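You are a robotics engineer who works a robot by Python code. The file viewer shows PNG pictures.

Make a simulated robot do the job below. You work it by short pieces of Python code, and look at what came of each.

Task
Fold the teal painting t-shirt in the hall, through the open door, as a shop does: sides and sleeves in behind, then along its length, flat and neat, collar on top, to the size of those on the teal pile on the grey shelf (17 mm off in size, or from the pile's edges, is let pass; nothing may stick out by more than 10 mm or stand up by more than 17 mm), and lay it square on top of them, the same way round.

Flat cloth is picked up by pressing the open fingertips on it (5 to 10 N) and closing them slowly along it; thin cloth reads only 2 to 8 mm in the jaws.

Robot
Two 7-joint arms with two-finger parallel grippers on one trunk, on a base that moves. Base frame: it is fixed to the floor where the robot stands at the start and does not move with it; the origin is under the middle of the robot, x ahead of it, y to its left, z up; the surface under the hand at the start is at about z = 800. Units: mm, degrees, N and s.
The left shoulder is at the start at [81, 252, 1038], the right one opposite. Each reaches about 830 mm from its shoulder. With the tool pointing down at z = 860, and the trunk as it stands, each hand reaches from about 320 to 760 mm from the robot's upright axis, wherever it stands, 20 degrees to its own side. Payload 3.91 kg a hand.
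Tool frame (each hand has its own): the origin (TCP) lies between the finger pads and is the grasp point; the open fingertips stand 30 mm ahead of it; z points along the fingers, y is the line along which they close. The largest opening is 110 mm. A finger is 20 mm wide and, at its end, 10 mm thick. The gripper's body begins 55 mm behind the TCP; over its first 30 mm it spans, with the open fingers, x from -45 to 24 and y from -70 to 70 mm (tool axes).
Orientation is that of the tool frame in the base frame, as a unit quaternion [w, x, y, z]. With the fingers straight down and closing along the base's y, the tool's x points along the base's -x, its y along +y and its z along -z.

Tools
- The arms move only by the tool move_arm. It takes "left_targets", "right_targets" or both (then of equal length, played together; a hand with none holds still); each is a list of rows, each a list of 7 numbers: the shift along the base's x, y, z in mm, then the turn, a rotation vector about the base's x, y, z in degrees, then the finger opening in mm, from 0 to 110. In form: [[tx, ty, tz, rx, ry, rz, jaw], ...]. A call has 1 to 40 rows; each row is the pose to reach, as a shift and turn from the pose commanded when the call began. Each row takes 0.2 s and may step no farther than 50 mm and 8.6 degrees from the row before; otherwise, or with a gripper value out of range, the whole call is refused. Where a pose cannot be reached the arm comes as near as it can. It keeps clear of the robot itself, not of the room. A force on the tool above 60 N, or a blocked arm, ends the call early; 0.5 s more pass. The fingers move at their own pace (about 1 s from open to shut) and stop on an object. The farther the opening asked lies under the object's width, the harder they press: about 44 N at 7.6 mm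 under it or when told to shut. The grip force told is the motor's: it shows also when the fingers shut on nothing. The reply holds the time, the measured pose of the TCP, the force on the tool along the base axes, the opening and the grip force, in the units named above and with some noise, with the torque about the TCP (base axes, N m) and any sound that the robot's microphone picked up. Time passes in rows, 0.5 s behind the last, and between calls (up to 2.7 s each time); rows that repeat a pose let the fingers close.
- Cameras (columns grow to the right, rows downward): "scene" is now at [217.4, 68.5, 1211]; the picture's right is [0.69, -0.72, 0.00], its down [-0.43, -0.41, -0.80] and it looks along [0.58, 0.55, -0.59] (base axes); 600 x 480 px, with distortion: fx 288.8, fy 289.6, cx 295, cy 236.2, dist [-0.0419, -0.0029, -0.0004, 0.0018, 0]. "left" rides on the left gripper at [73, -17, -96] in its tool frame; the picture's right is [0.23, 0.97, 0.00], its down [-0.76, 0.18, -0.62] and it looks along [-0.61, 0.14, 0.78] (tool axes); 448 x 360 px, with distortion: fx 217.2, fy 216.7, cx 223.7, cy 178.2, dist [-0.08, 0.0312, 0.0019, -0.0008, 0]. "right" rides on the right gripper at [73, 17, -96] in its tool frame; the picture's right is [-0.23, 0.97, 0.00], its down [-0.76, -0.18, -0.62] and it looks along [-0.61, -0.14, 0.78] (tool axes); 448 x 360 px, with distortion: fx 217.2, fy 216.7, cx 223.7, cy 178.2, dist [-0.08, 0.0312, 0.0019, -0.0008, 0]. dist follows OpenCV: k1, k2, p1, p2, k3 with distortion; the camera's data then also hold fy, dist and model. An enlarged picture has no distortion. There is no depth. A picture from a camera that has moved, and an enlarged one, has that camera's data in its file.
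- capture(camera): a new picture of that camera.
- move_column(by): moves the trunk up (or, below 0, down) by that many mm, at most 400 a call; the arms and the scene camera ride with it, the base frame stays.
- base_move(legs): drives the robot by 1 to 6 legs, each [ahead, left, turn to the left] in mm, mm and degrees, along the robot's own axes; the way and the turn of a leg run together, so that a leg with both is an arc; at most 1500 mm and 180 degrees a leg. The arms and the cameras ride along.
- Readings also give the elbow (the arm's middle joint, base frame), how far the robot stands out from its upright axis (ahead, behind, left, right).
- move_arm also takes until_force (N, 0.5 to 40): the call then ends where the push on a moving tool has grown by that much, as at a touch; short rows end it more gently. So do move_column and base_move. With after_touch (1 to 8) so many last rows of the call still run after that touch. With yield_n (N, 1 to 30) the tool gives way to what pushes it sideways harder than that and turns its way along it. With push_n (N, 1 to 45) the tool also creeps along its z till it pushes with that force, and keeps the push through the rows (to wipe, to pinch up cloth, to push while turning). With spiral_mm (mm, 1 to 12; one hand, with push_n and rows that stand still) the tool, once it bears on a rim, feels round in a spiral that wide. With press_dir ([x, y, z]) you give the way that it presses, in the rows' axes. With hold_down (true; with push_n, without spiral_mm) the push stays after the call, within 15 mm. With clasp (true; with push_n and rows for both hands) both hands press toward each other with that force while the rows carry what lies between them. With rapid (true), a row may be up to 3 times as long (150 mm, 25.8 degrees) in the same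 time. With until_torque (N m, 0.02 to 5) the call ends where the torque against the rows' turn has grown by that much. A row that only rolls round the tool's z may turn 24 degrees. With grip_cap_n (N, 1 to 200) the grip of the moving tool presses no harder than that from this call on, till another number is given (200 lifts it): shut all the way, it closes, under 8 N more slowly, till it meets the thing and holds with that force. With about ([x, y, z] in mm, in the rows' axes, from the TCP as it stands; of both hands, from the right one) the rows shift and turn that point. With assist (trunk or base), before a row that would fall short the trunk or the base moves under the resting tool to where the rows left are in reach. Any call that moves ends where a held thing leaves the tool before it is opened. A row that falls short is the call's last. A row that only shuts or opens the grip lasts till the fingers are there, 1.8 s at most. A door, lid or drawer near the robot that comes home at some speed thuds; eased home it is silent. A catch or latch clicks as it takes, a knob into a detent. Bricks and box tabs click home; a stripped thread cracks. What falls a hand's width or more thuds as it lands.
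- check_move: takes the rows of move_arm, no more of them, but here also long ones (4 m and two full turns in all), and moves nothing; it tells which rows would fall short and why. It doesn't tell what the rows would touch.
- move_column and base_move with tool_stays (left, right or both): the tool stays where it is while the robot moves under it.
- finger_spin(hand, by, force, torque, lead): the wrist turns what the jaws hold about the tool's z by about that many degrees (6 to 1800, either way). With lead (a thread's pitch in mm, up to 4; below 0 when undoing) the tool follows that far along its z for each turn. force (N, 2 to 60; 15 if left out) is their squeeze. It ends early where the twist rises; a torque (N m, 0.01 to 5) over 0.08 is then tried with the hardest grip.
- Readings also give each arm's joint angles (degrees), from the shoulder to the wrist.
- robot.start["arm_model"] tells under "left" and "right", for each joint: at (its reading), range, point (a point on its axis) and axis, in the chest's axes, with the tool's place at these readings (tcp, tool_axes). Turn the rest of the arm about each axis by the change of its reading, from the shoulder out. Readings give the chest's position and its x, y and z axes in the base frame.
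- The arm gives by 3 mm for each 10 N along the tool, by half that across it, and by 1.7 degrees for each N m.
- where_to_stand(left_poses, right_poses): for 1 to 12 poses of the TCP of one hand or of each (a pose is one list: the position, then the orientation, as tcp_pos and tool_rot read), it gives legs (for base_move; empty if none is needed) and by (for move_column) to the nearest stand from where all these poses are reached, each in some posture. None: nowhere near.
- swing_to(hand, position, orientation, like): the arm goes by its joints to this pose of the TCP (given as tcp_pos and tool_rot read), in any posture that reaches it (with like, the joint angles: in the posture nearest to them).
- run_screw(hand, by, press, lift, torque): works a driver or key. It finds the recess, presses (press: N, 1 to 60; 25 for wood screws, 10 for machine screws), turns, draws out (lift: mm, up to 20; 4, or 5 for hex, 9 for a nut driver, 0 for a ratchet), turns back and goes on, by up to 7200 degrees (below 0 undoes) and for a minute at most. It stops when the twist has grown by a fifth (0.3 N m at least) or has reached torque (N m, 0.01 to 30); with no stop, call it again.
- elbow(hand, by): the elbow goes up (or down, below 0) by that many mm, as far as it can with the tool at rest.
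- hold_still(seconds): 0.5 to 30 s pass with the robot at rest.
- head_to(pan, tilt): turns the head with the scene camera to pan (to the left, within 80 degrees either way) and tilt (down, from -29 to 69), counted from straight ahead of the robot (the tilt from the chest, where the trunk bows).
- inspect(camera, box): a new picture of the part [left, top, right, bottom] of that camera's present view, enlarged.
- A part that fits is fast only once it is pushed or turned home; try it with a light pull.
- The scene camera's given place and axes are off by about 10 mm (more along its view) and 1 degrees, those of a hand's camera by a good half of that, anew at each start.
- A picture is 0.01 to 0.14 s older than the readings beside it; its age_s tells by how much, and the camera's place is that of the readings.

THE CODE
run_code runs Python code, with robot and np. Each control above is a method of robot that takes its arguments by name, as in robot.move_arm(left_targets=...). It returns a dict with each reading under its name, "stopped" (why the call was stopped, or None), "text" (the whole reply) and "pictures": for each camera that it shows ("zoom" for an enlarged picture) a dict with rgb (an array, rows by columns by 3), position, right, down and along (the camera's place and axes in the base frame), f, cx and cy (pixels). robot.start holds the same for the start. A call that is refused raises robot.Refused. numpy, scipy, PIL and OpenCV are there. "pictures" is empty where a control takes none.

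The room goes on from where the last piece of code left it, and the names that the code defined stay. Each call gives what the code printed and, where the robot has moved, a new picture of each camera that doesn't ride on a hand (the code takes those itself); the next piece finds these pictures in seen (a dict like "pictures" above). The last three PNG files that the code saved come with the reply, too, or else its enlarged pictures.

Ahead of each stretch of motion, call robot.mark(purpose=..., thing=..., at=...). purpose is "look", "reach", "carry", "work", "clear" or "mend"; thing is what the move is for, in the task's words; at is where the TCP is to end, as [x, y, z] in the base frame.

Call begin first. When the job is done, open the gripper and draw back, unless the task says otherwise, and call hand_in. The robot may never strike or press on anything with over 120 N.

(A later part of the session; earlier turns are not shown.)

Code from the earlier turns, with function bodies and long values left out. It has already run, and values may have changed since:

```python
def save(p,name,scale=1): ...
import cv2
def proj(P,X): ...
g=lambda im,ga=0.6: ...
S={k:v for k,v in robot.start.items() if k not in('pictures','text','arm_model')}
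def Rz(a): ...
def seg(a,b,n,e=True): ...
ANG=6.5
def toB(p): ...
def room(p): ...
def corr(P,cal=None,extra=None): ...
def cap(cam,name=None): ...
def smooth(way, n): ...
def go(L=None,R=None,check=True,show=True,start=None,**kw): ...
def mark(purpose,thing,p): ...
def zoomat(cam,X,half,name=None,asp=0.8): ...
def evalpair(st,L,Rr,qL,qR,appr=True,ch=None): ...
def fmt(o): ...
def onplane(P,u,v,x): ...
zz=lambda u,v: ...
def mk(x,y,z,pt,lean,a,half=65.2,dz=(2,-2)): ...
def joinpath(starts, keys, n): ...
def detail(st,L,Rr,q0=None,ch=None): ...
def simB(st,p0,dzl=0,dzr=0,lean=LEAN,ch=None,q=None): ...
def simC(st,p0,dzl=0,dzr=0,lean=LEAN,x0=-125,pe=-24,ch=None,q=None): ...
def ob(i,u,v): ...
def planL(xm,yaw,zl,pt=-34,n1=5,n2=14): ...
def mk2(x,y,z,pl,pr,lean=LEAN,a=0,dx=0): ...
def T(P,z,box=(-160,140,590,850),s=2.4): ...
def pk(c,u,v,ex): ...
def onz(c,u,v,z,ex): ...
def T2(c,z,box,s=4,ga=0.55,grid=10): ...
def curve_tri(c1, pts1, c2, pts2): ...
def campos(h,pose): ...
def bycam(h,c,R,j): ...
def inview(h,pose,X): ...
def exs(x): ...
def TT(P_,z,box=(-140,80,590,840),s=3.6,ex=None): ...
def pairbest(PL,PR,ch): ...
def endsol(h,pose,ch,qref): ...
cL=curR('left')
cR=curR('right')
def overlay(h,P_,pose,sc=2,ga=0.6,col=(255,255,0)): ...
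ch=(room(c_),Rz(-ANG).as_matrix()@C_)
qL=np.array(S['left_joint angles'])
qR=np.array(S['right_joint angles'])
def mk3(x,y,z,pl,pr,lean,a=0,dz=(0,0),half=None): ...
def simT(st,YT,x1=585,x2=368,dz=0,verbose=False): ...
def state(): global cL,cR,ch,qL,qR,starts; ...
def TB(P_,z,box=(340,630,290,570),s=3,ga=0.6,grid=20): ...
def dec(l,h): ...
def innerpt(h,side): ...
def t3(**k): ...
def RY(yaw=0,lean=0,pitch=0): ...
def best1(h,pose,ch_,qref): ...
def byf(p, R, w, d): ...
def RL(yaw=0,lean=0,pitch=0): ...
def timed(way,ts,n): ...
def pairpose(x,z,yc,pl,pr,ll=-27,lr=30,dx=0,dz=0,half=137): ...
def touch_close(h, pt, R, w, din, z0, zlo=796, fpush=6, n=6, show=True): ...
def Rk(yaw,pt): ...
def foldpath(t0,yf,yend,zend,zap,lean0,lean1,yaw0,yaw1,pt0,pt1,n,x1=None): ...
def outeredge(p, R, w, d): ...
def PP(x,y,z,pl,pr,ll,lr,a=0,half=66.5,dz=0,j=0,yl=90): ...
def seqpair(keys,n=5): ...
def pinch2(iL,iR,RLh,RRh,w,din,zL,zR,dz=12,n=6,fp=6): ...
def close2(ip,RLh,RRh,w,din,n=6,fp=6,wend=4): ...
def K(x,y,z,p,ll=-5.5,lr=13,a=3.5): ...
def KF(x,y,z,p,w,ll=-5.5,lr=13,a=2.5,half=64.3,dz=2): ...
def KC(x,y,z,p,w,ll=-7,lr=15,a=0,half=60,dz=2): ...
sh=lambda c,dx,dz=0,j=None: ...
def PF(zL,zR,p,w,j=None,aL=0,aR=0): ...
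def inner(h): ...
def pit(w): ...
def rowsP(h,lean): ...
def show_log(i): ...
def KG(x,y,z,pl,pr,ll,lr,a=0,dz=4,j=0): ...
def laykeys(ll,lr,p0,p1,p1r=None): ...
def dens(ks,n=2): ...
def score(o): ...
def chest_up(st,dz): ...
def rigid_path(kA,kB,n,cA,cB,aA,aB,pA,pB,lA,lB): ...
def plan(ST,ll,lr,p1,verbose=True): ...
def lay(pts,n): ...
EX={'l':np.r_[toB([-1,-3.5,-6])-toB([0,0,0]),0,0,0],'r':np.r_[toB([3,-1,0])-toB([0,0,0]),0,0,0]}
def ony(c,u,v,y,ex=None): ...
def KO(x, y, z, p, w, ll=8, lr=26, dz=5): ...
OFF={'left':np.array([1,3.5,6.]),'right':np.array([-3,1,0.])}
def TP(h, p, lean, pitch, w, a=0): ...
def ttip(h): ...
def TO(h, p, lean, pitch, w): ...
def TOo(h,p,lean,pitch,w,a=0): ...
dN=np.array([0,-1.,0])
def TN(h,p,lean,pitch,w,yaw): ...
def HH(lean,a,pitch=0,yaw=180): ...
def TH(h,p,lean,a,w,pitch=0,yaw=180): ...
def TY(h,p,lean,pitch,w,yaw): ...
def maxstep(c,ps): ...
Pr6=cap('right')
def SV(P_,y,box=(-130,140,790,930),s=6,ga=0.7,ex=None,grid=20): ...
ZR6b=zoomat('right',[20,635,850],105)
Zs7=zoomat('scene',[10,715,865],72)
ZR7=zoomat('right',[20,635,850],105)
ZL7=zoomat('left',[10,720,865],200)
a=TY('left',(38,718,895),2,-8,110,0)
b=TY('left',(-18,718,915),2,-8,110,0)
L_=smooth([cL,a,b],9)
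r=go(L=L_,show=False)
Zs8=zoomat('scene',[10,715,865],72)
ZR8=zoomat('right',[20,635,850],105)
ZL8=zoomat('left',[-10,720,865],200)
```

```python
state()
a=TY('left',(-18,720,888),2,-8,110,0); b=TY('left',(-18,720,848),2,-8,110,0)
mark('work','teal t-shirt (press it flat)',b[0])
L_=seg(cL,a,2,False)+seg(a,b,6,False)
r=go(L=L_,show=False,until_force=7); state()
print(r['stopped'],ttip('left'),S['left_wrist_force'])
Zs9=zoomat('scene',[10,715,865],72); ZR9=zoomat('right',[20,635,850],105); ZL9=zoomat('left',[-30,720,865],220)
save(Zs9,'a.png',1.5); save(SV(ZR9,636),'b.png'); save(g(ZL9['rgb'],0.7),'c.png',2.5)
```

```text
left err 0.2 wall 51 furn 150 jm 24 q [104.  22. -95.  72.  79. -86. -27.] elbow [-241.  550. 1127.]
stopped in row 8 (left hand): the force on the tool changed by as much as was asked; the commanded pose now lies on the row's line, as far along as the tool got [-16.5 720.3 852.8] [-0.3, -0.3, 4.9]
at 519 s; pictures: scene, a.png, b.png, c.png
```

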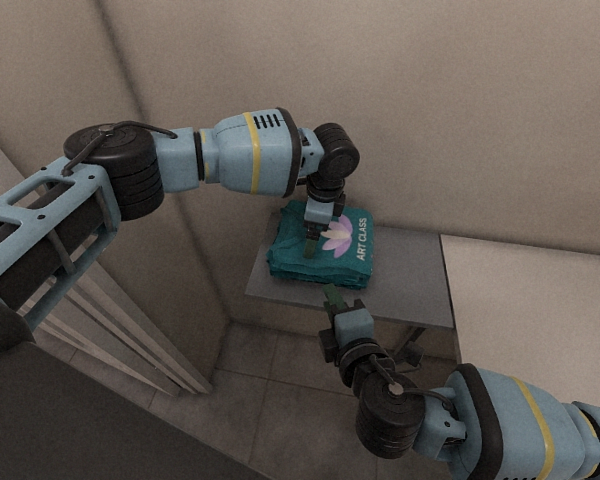

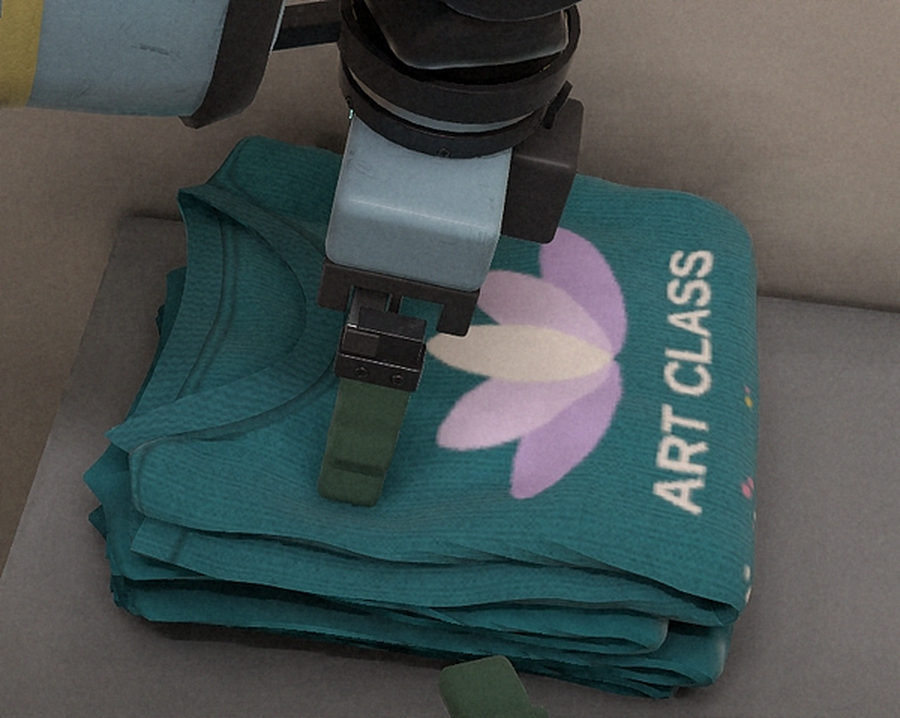

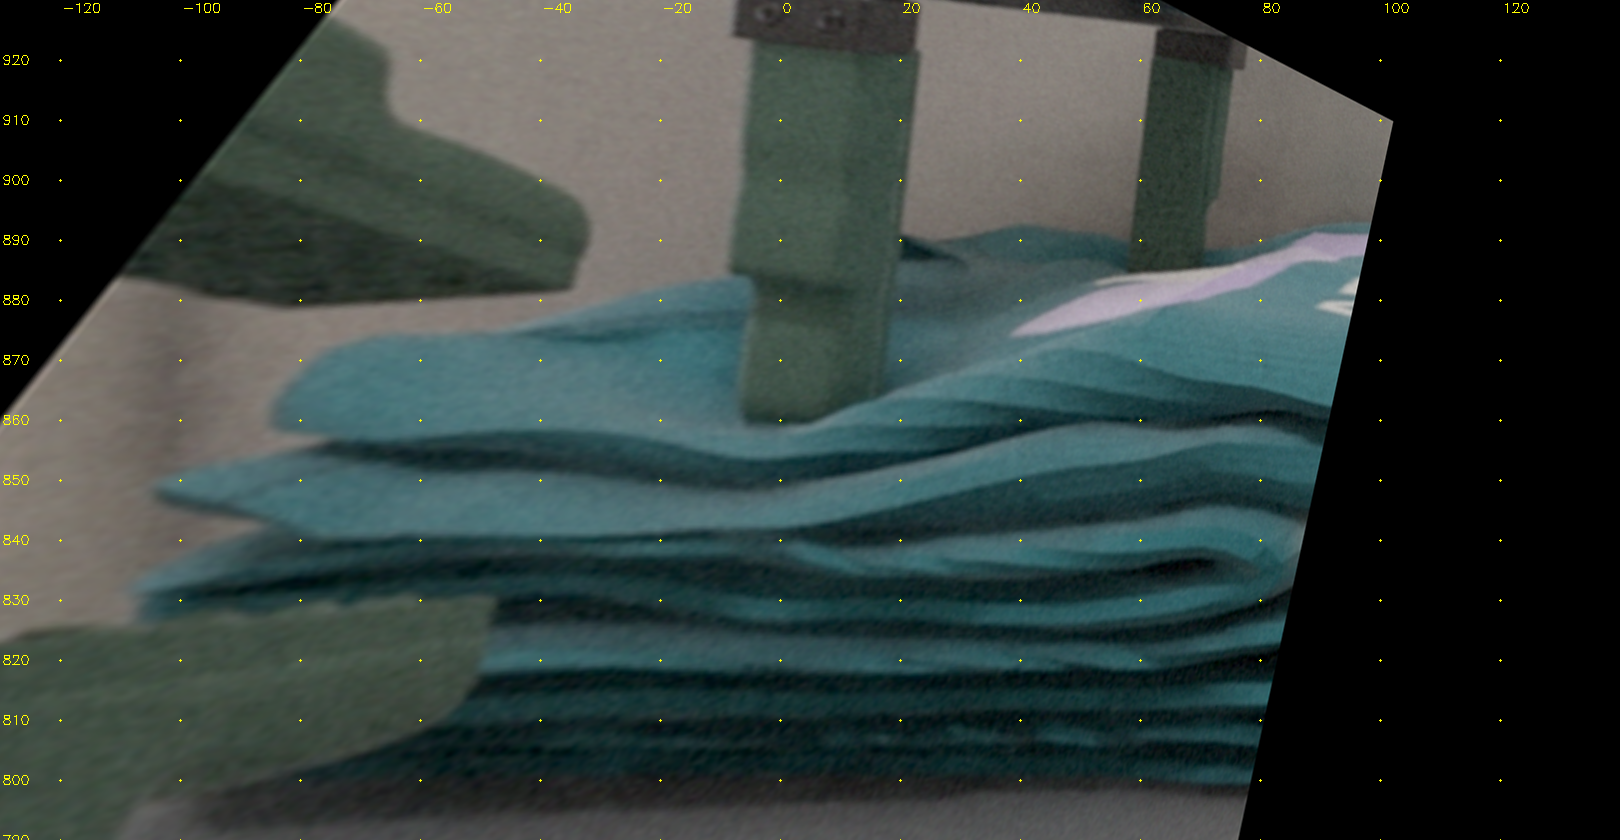

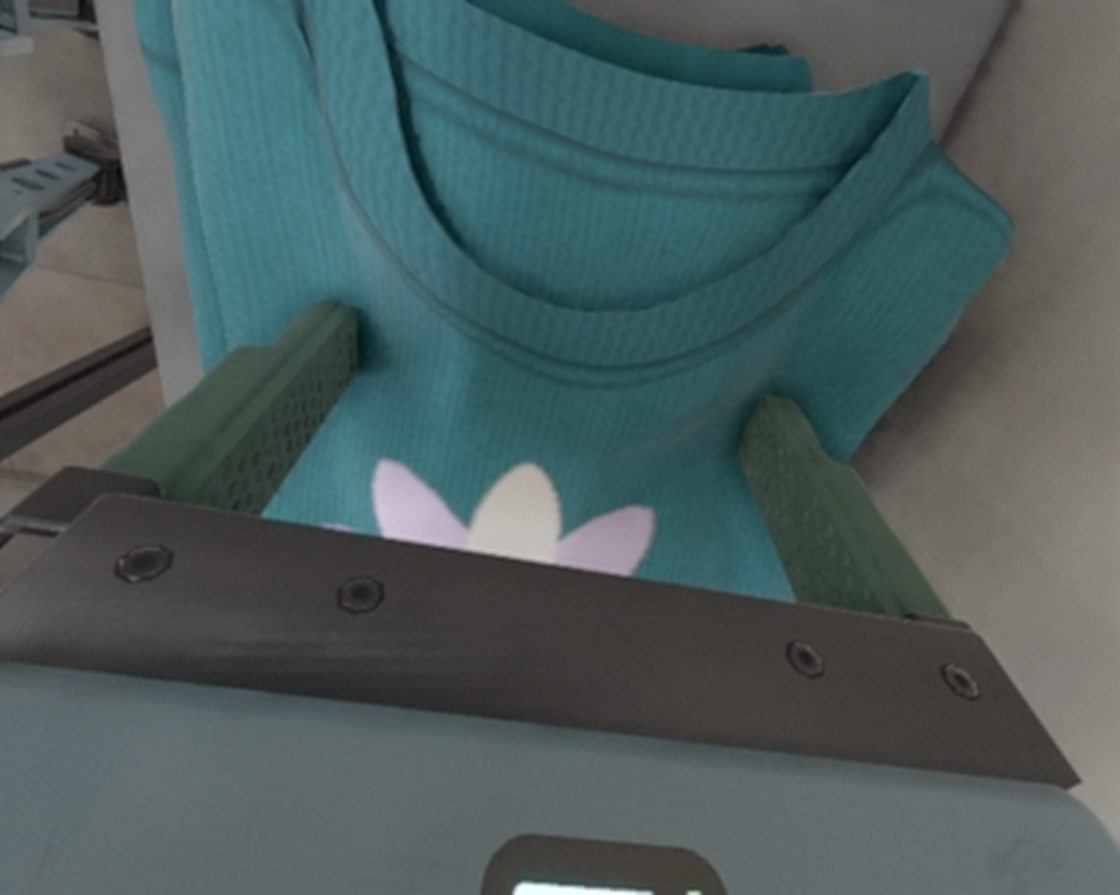

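```python
state()
for x in (-60,-80,-100,-120):
  for pitch in (-8,-15,-22):
    for y,lean in ((730,0),(740,0)):
        a=TY('left',(-18,720,892),2,-8,110,0); b=TY('left',(x,y,920),lean,pitch,110,0)
        L_=smooth([cL,a,b],12); o=evalpair(None,L_,[cR]*12,qL,qR,False,ch)
        cam_=b[0]+b[1].apply([73,-17,-96])
        print(x,pitch,y,fmt(o)[:45],np.round(cam_),np.round(o['left']['el']))
```

```text
-60 -8 730 l err 0 jm 22 wall 22 furn 160 body 213 | r e [-114.  716. 1061.] [-275.  549. 1164.]
-60 -8 740 l err 0 jm 22 wall 12 furn 160 body 213 | r e [-114.  726. 1061.] [-268.  550. 1164.]
-60 -15 730 l err 0 jm 18 wall 22 furn 160 body 210 | r e [ -97.  716. 1067.] [-251.  553. 1168.]
-60 -15 740 l err 0 jm 18 wall 12 furn 160 body 209 | r e [ -97.  726. 1067.] [-244.  554. 1168.]
-60 -22 730 l err 0 jm 14 wall 22 furn 161 body 201 | r e [ -79.  716. 1070.] [-225.  555. 1170.]
-60 -22 740 l err 0 jm 14 wall 12 furn 161 body 199 | r e [ -79.  726. 1070.] [-218.  555. 1170.]
-80 -8 730 l err 0 jm 22 wall 22 furn 161 body 213 | r e [-134.  716. 1061.] [-292.  545. 1165.]
-80 -8 740 l err 0 jm 22 wall 12 furn 161 body 213 | r e [-134.  726. 1061.] [-285.  547. 1165.]
-80 -15 730 l err 0 jm 18 wall 22 furn 161 body 212 | r e [-117.  716. 1067.] [-269.  550. 1169.]
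-80 -15 740 l err 0 jm 18 wall 12 furn 161 body 211 | r e [-117.  726. 1067.] [-262.  551. 1169.]
-80 -22 730 l err 0 jm 14 wall 22 furn 161 body 207 | r e [ -99.  716. 1070.] [-244.  554. 1171.]
-80 -22 740 l err 0 jm 14 wall 12 furn 161 body 206 | r e [ -99.  726. 1070.] [-237.  554. 1171.]
-100 -8 730 l err 0 jm 22 wall 15 furn 162 body 213 | r e [-154.  716. 1061.] [-308.  541. 1165.]
-100 -8 740 l err 0 jm 22 wall 12 furn 162 body 213 | r e [-154.  726. 1061.] [-302.  543. 1165.]
-100 -15 730 l err 0 jm 18 wall 22 furn 162 body 212 | r e [-137.  716. 1067.] [-286.  547. 1170.]
-100 -15 740 l err 0 jm 18 wall 12 furn 162 body 212 | r e [-137.  726. 1067.] [-279.  548. 1170.]
-100 -22 730 l err 0 jm 14 wall 22 furn 162 body 209 | r e [-119.  716. 1070.] [-262.  551. 1172.]
-100 -22 740 l err 0 jm 15 wall 12 furn 162 body 209 | r e [-119.  726. 1070.] [-255.  552. 1172.]
-120 -8 730 l err 0 jm 22 wall -1 furn 163 body 213 | r e [-174.  716. 1061.] [-324.  535. 1166.]
-120 -8 740 l err 0 jm 23 wall 5 furn 164 body 213 | r er [-174.  726. 1061.] [-318.  538. 1166.]
-120 -15 730 l err 0 jm 18 wall 21 furn 163 body 212 | r e [-157.  716. 1067.] [-302.  542. 1170.]
-120 -15 740 l err 0 jm 19 wall 12 furn 163 body 212 | r e [-157.  726. 1067.] [-296.  544. 1170.]
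-120 -22 730 l err 0 jm 15 wall 22 furn 163 body 210 | r e [-139.  716. 1070.] [-280.  548. 1173.]
-120 -22 740 l err 0 jm 15 wall 12 furn 163 body 210 | r e [-139.  726. 1070.] [-273.  549. 1173.]
at 519 s; pictures: none, as the robot has not moved
```

```python
a=TY('left',(-18,720,892),2,-8,110,0); b=TY('left',(-72,730,935),0,-10,70,-48)
L_=smooth([cL,a,b],14); o=evalpair(None,L_,[cR]*14,qL,qR,False,ch); print(fmt(o),maxstep(cL,L_),np.round(b[0]+b[1].apply([73,-17,-96])))
print([tuple(np.round(p[0]+p[1].apply([0,0,30])-OFF['left']).astype(int).tolist()) for p in L_])
assert o['left']['wall']>15 and maxstep(cL,L_)[1]<8.5
mark('clear','teal t-shirt',b[0])
r=go(L=L_,show=False); state()
print(r['stopped'],ttip('left'),S['left_wrist_force'])
Zs10=zoomat('scene',[10,715,865],72); ZR10=zoomat('right',[20,635,850],105); ZL10=zoomat('left',[-20,720,865],190); Pl10=cap('left')
save(Zs10,'a.png',1.5); save(SV(ZR10,636),'b.png'); save(g(ZL10['rgb'],0.7),'c.png',2.5)
```

```text
l err 0 jm 20 wall 14 furn 169 body 213 | r err 0 jm 24 wall 264 furn 84 body 136 | pair 115 (np.float64(16.92542409227577), np.float64(5.111353278495838)) [-110.  776. 1076.]
[(-17, 720, 867), (-17, 720, 884), (-18, 720, 894), (-20, 720, 901), (-23, 720, 908), (-26, 721, 915), (-31, 721, 921), (-37, 722, 925), (-43, 724, 929), (-49, 725, 932), (-56, 726, 933), (-62, 728, 934), (-68, 729, 935), (-72, 730, 935)]
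Traceback (most recent call last):
  File "code317", line 4, in <module>
    assert o['left']['wall']>15 and maxstep(cL,L_)[1]<8.5
           ^^^^^^^^^^^^^^^^^^^^^^^^^^^^^^^^^^^^^^^^^^^^^^
AssertionError
at 519 s; pictures: none, as the robot has not moved
```

```python
a=TY('left',(-18,720,892),2,-8,110,0); b=TY('left',(-72,725,935),1,-10,70,-48)
L_=smooth([cL,a,b],12); o=evalpair(None,L_,[cR]*12,qL,qR,False,ch); print(fmt(o),maxstep(cL,L_),np.round(b[0]+b[1].apply([73,-17,-96])))
assert o['left']['wall']>15 and maxstep(cL,L_)[1]<8.5
mark('clear','teal t-shirt',b[0])
r=go(L=L_,show=False); state()
print(r['stopped'],ttip('left'),S['left_wrist_force'])
Zs10=zoomat('scene',[10,715,865],72); ZR10=zoomat('right',[20,635,850],105); ZL10=zoomat('left',[-20,720,865],190); Pl10=cap('left')
save(Zs10,'a.png',1.5); save(SV(ZR10,636),'b.png'); save(g(ZL10['rgb'],0.7),'c.png',2.5)
```

```text
l err 0 jm 21 wall 21 furn 171 body 213 | r err 0 jm 24 wall 264 furn 84 body 136 | pair 117 (np.float64(18.919408713571883), np.float64(5.950943890342457)) [-110.  769. 1076.]
  left err 0.2 wall 38 furn 171 jm 21 q [113.  29. -94.  78.  86. -94. -78.] elbow [-285.  547. 1177.]
None [-73.1 724.5 933.2] [0.1, -0.7, 0.1]
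at 522 s; pictures: scene, a.png, b.png, c.png
```

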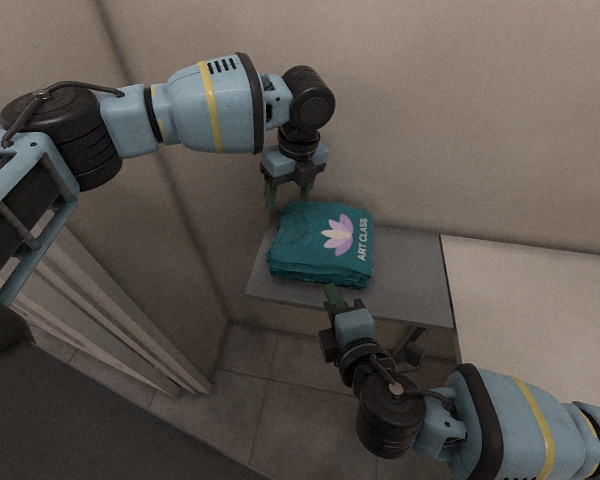

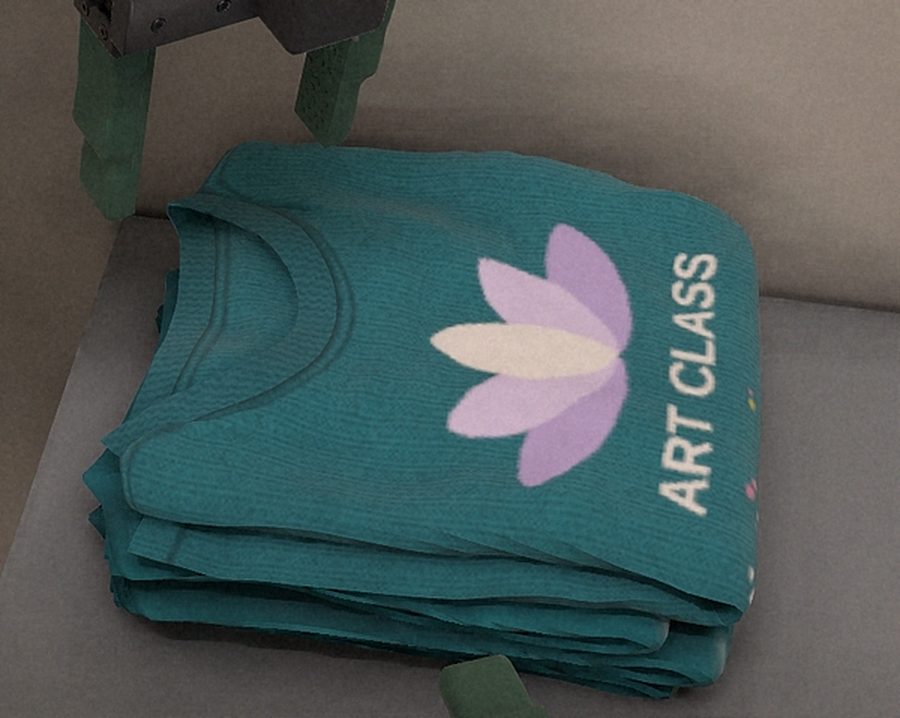

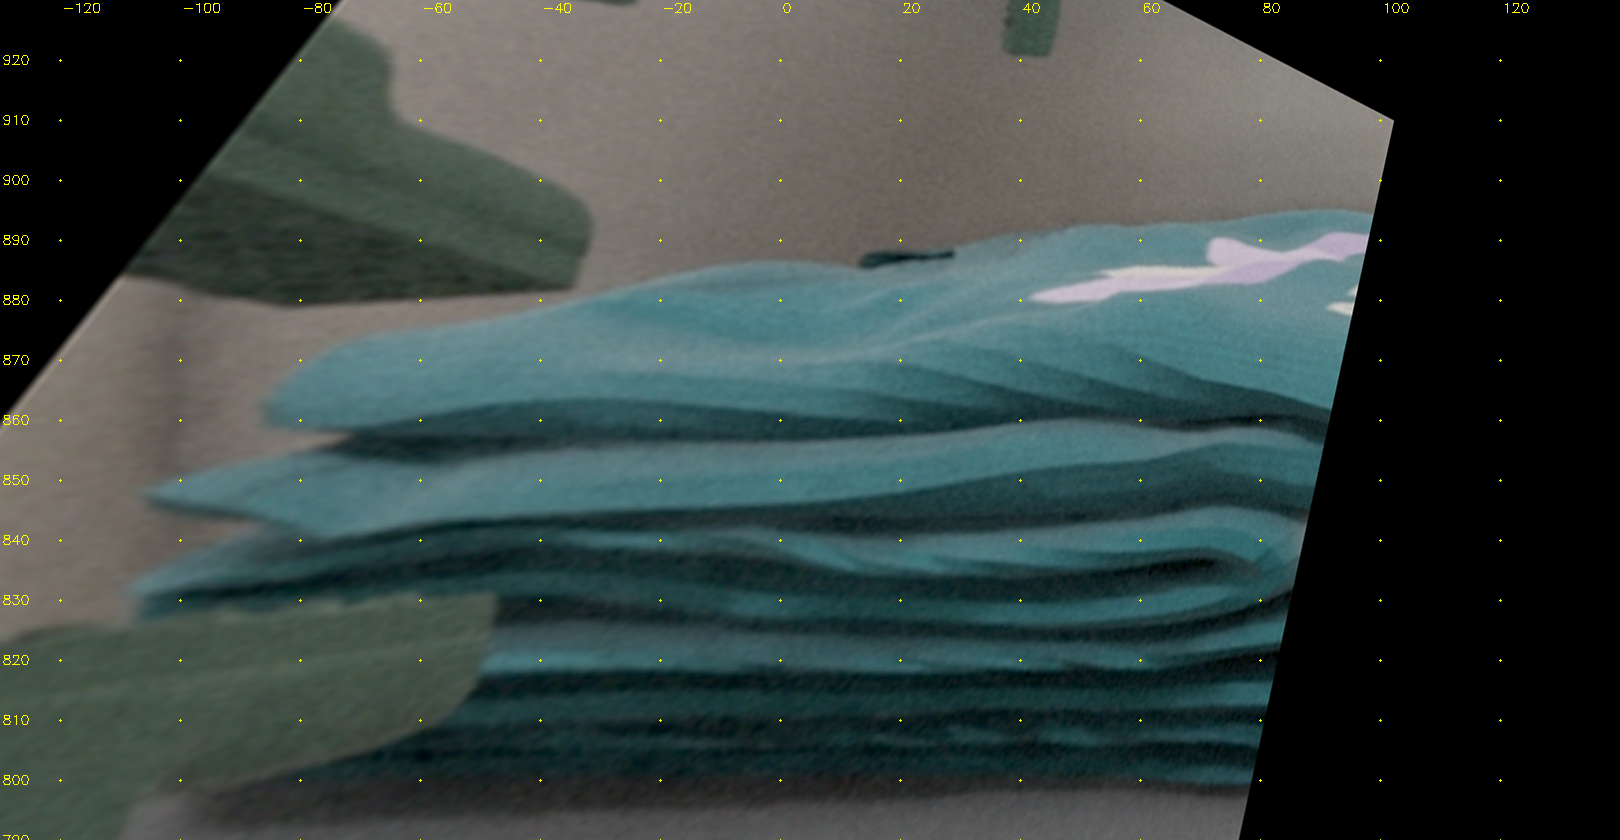

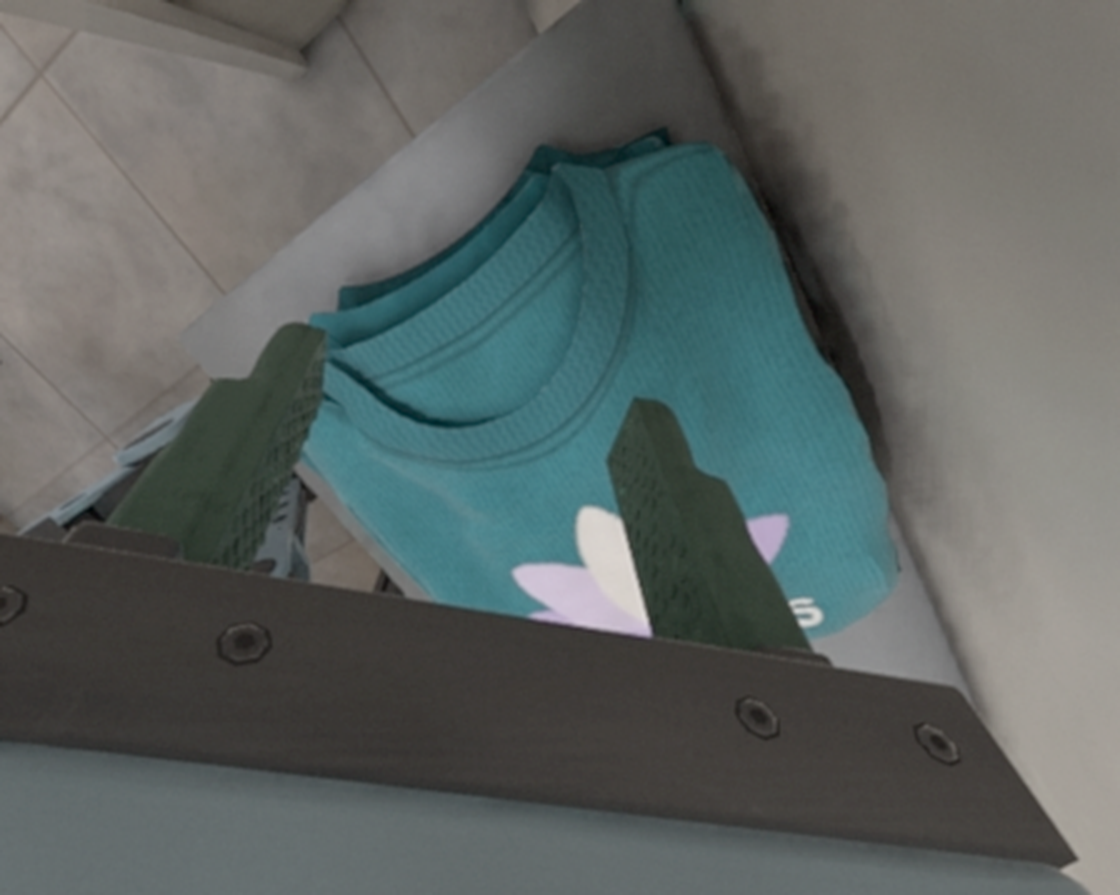

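```python
ZLf=zoomat('left',[-45,800,862],65)
def TV(P_,z,box=(-130,140,600,840),s=4,ga=0.7,ex=None,grid=20):
    Pc=corr(P_,extra=ex); x0,x1,y0,y1=box
    xs=np.arange(x0,x1,1/s); ys=np.arange(y1,y0,-1/s); X,Y=np.meshgrid(xs,ys)
    Q=np.c_[X.ravel(),Y.ravel(),np.full(X.size,z)]
    uv=proj(Pc,Rz(ANG).apply(Q)).astype(np.float32)
    im=np.ascontiguousarray(cv2.remap(g(P_['rgb'],ga),uv[:,0].reshape(X.shape),uv[:,1].reshape(X.shape),cv2.INTER_CUBIC))
    for x in range(int(np.ceil(x0/grid)*grid),x1,grid):
        cv2.putText(im,str(x),(int((x-x0)*s)+2,12),0,0.45,(255,255,0),1)
        for y in range(int(np.ceil(y0/10)*10),y1,10): cv2.circle(im,(int((x-x0)*s),int((y1-y)*s)),1,(255,255,0),-1)
    for y in range(int(np.ceil(y0/10)*10),y1,10): cv2.putText(im,str(y),(2,int((y1-y)*s)+4),0,0.45,(255,255,0),1)
    return im
save(g(ZLf['rgb'],0.65),'a.png',2.5); save(TV(ZL10,866,ex=EX['l'],s=5),'b.png'); save(TV(Zs10,862,s=5),'c.png')
```

```text
at 522 s; pictures: a.png, b.png, c.png
```

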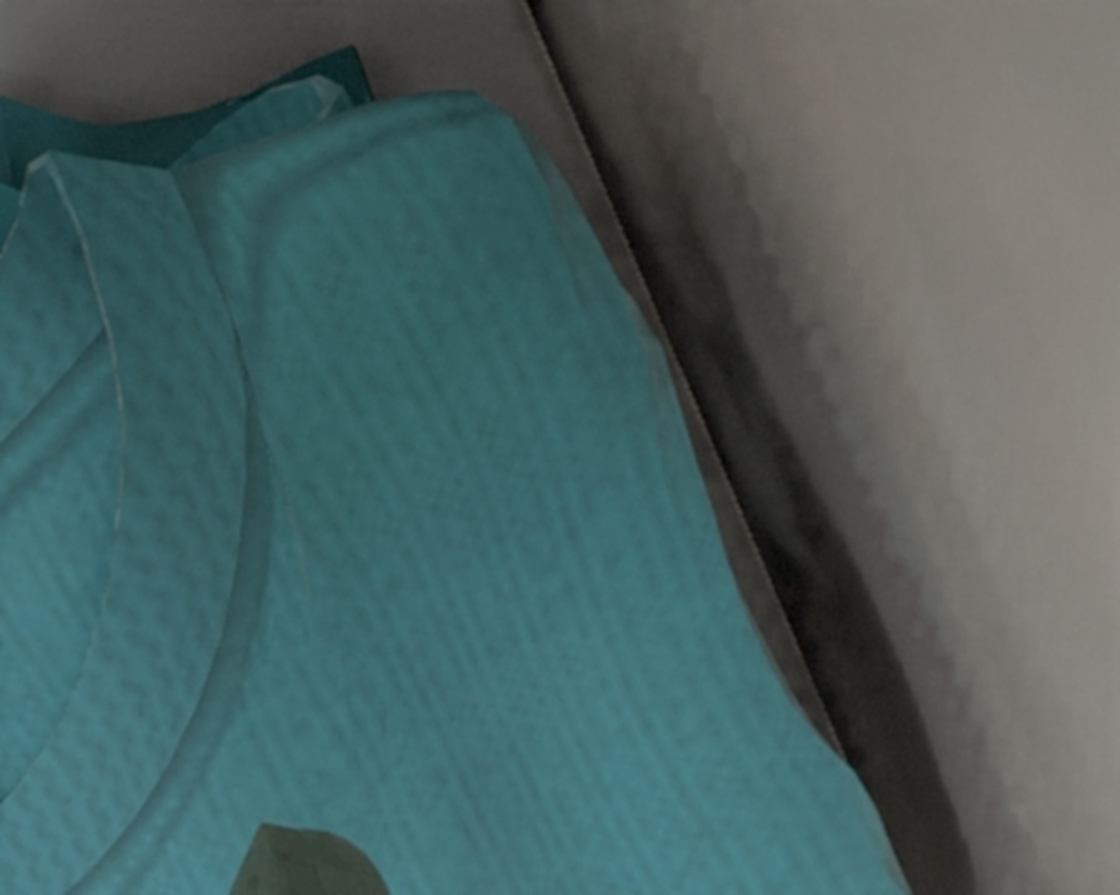

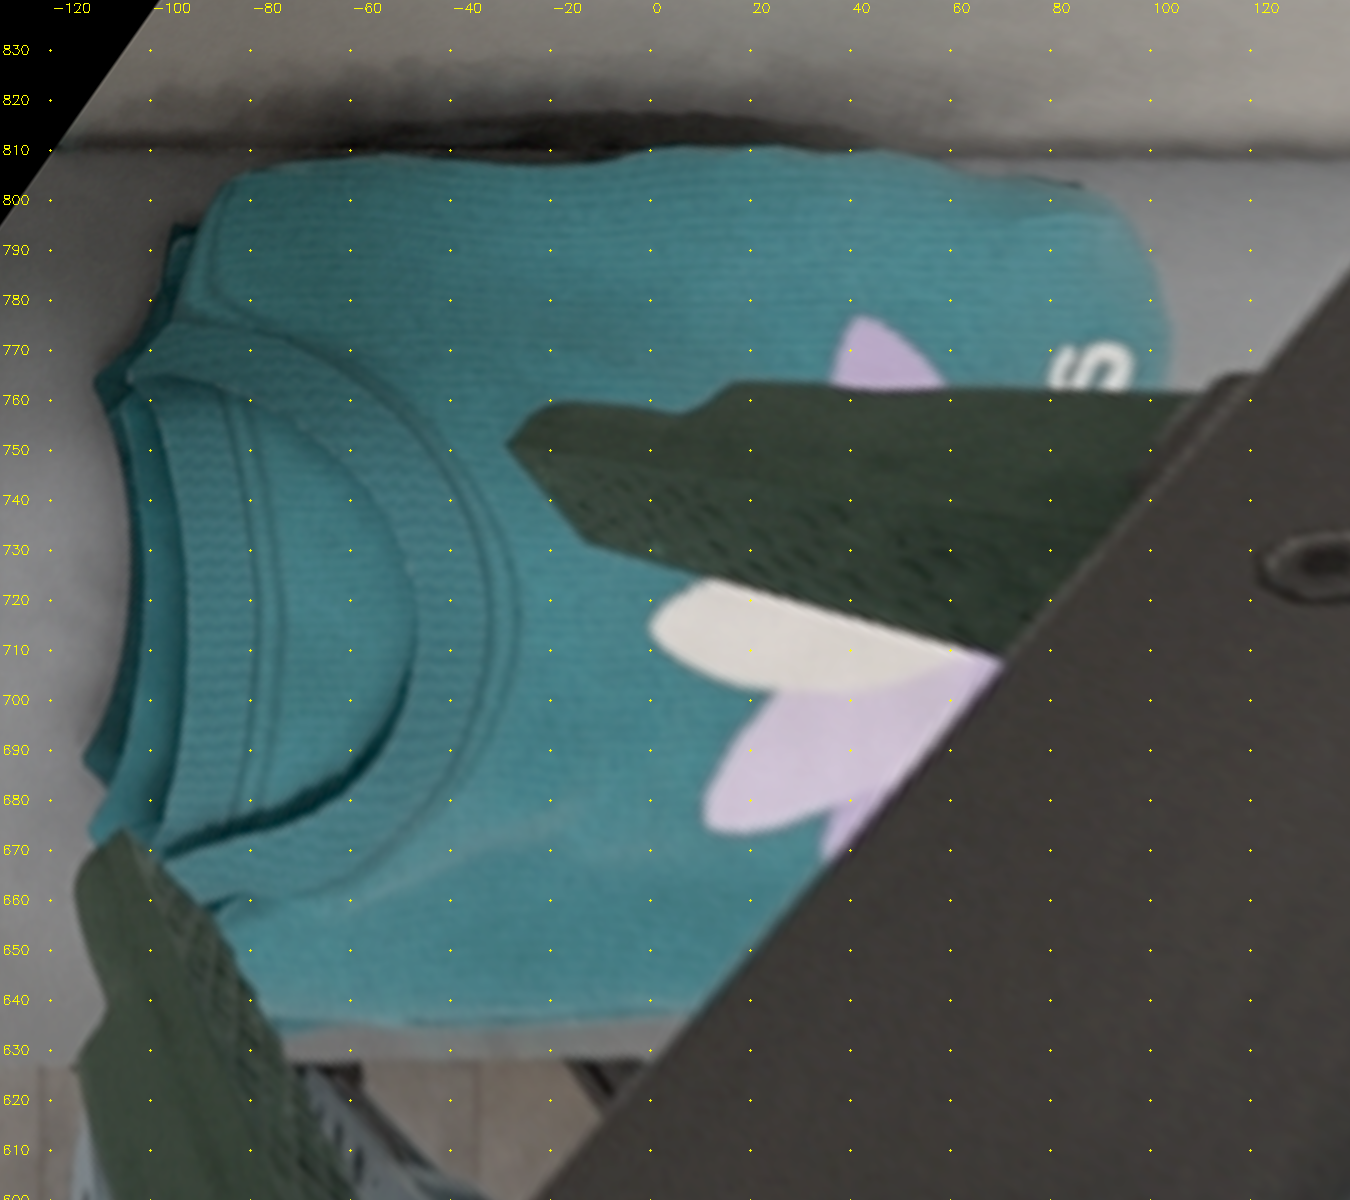

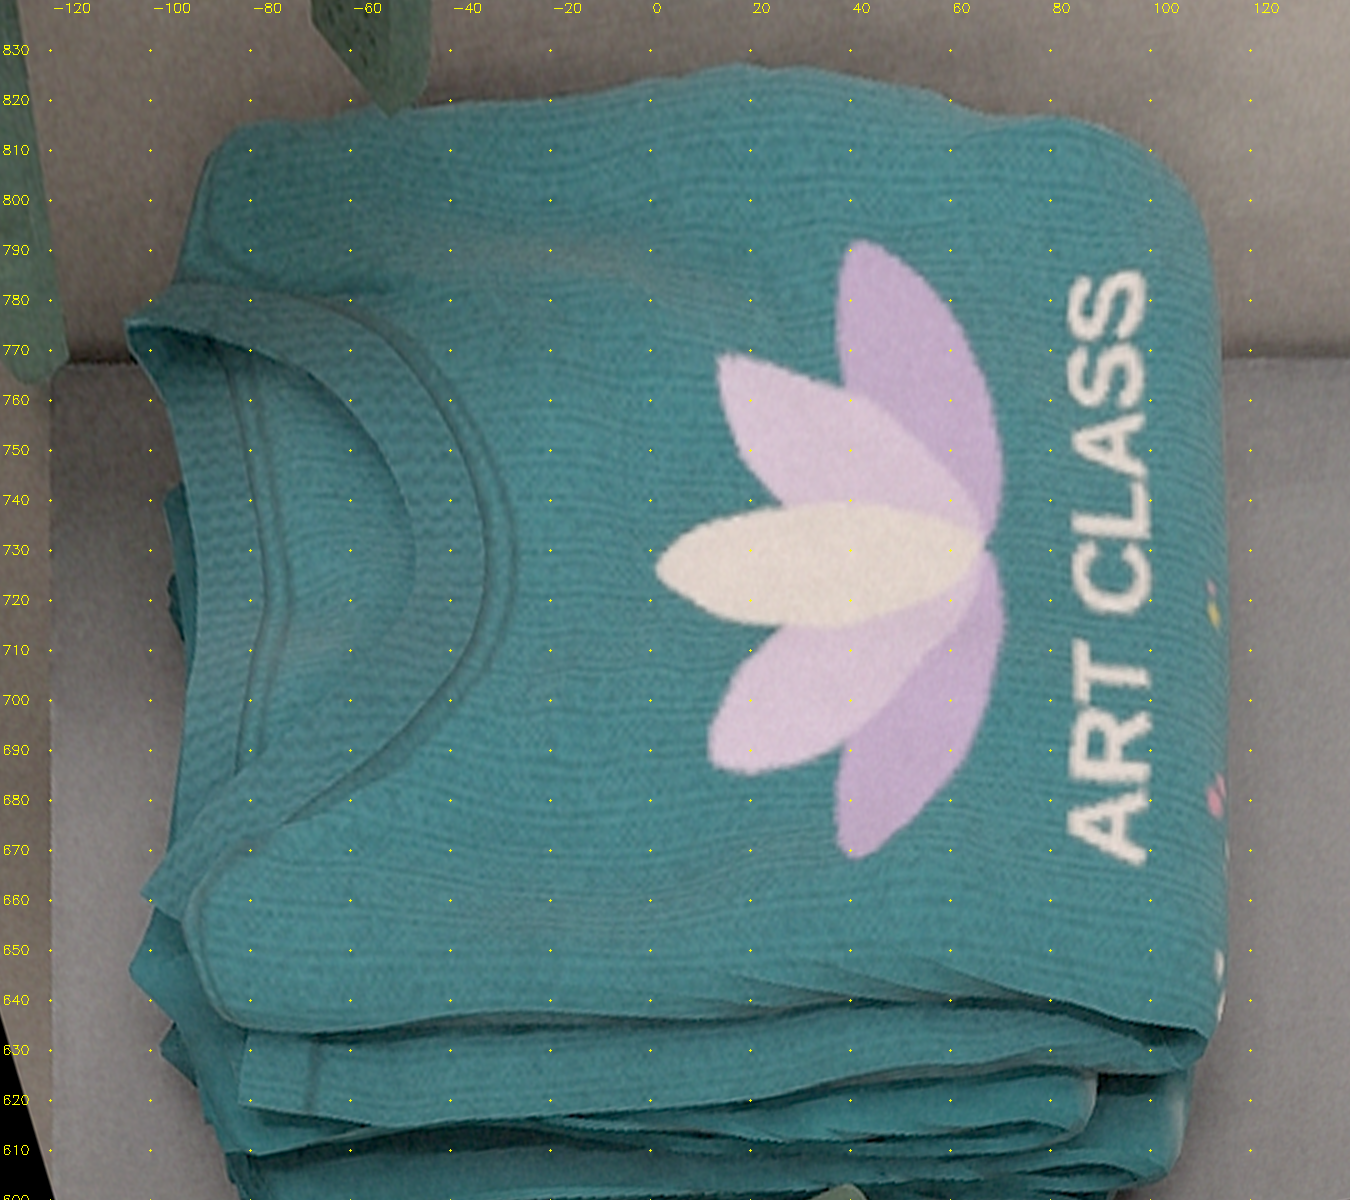

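```python
state()
def TL(p,lean,a,w,pitch=0): return byf(np.array(p,float)+OFF['right'],HH(lean,a,pitch),w,dN)
pre=TL((-40,619,865),75,16,24)
R_=seg(cR,pre,8); o=evalpair(None,[cL]*8,R_,qL,qR,False,ch); print(fmt(o),maxstep(cR,R_))
o2=evalpair(None,[cL]*12,R_+seg(pre,TL((-46,648,858),75,16,24),4),qL,qR,False,ch); print(fmt(o2))
assert o2['pair']>20 and o2['right']['furn']>20
mark('reach','teal t-shirt (top layer, near edge)',TL((-46,648,858),75,16,24)[0])
r=go(R=R_,show=False); state()
print(r['stopped'],ttip('right'),S['right_wrist_force'])
Zs11=zoomat('scene',[-30,660,865],45); ZR11=zoomat('right',[-40,636,860],100); Pr11=cap('right')
save(Zs11,'a.png',1.5); save(np.rot90(g(ZR11['rgb'],0.7),-1).copy(),'b.png',2.5); save(SV(ZR11,636,box=(-120,20,820,910),s=10),'c.png'); print(np.round(room(np.array(Pr11['position']))))
```

```text
l err 0 jm 20 wall 23 furn 228 body 226 | r err 0 jm 25 wall 209 furn 78 body 138 | pair 116 (np.float64(15.408924798313862), np.float64(1.7742375097910719))
l err 0 jm 20 wall 23 furn 228 body 226 | r err 0 jm 23 wall 180 furn 78 body 138 | pair 96
  right err 0.2 wall 297 furn 78 jm 25 q [ 74.   2. -97.  97. -24. -71.  -3.] elbow [319. 379. 966.]
None [-40.9 622.  876.3] [0.4, -3.3, -2.5]
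[ 61. 523. 894.]
at 524 s; pictures: scene, a.png, b.png, c.png
```

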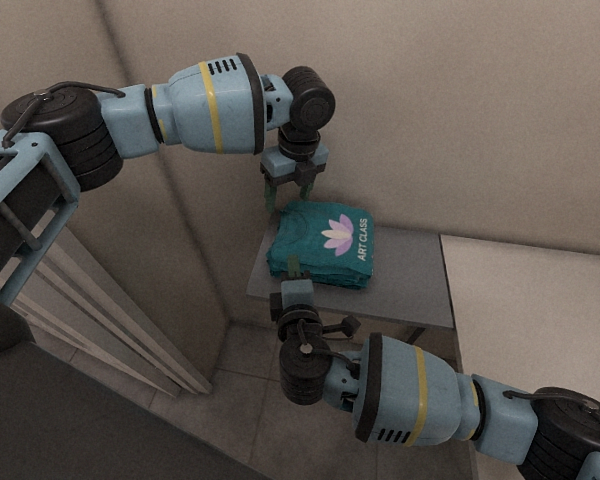

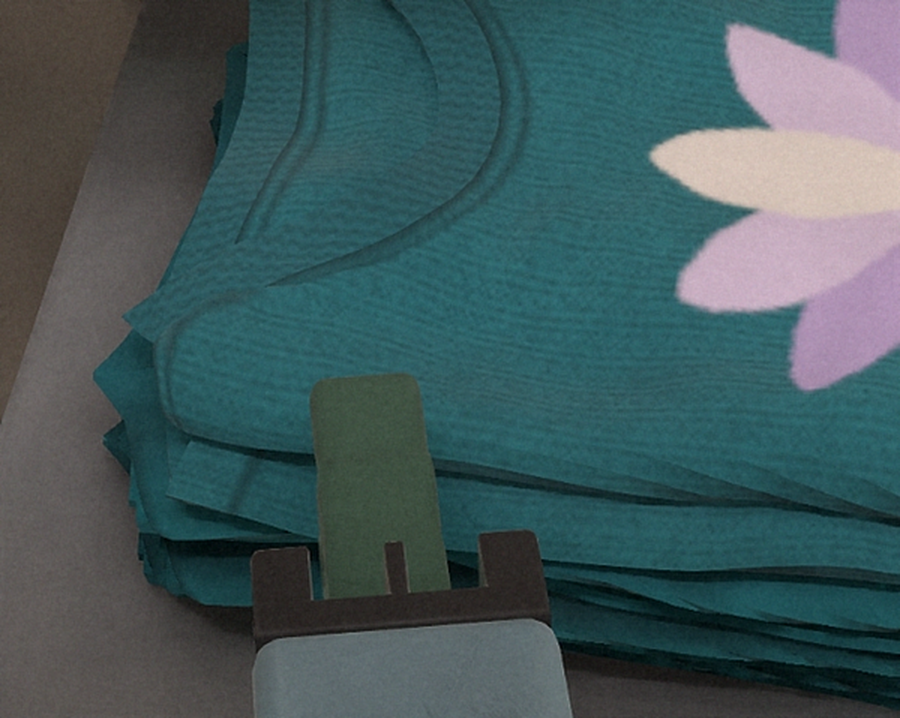

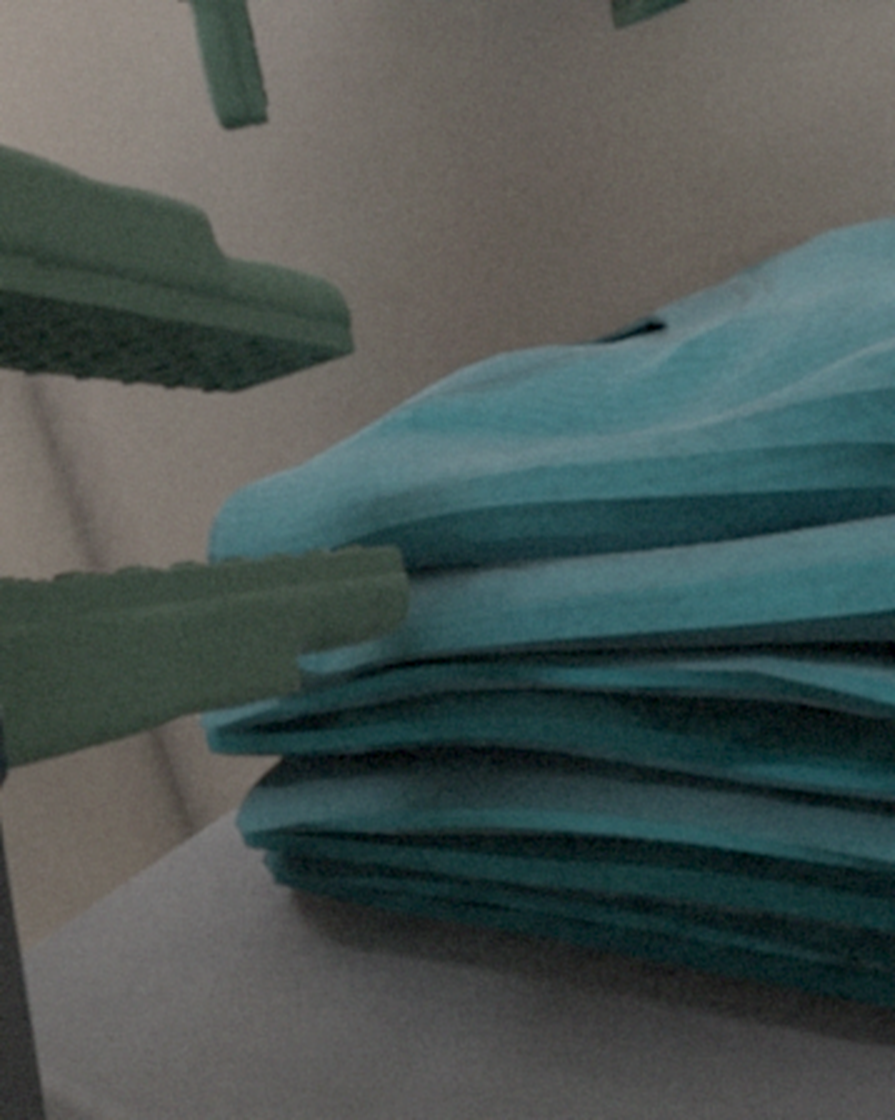

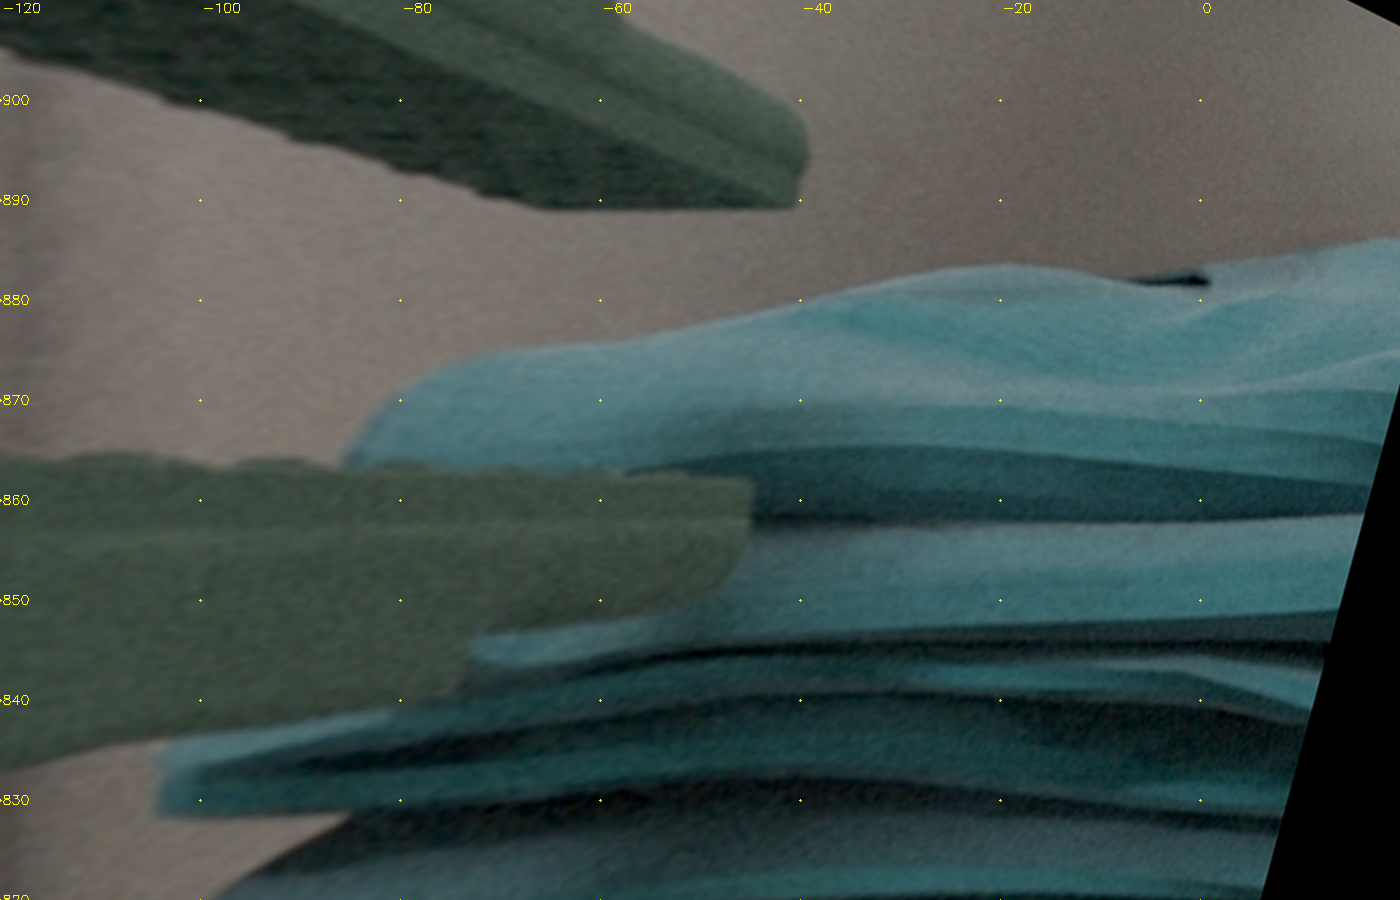

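```python
state()
w1=TL((-43,631,861),75,16,24); w2=TL((-47,649,859),75,16,24)
R_=smooth([cR,w1,w2],7)
r=go(R=R_,show=False); state()
print(r['stopped'],ttip('right'),S['right_wrist_force'])
Zs12=zoomat('scene',[-30,660,865],45); ZR12=zoomat('right',[-40,640,860],100); ZL12=zoomat('left',[-20,720,865],190)
save(Zs12,'a.png',1.5); save(np.rot90(g(ZR12['rgb'],0.7),-1).copy(),'b.png',2.5); save(TV(ZL12,866,ex=EX['l'],s=4),'c.png')
```

```text
right err 0.1 wall 318 furn 79 jm 23 q [ 75.   0. -96.  90. -23. -66.  -2.] elbow [306. 384. 971.]
None [-48.2 652.  870.8] [0.6, -3.5, -2.0]
at 525 s; pictures: scene, a.png, b.png, c.png
```

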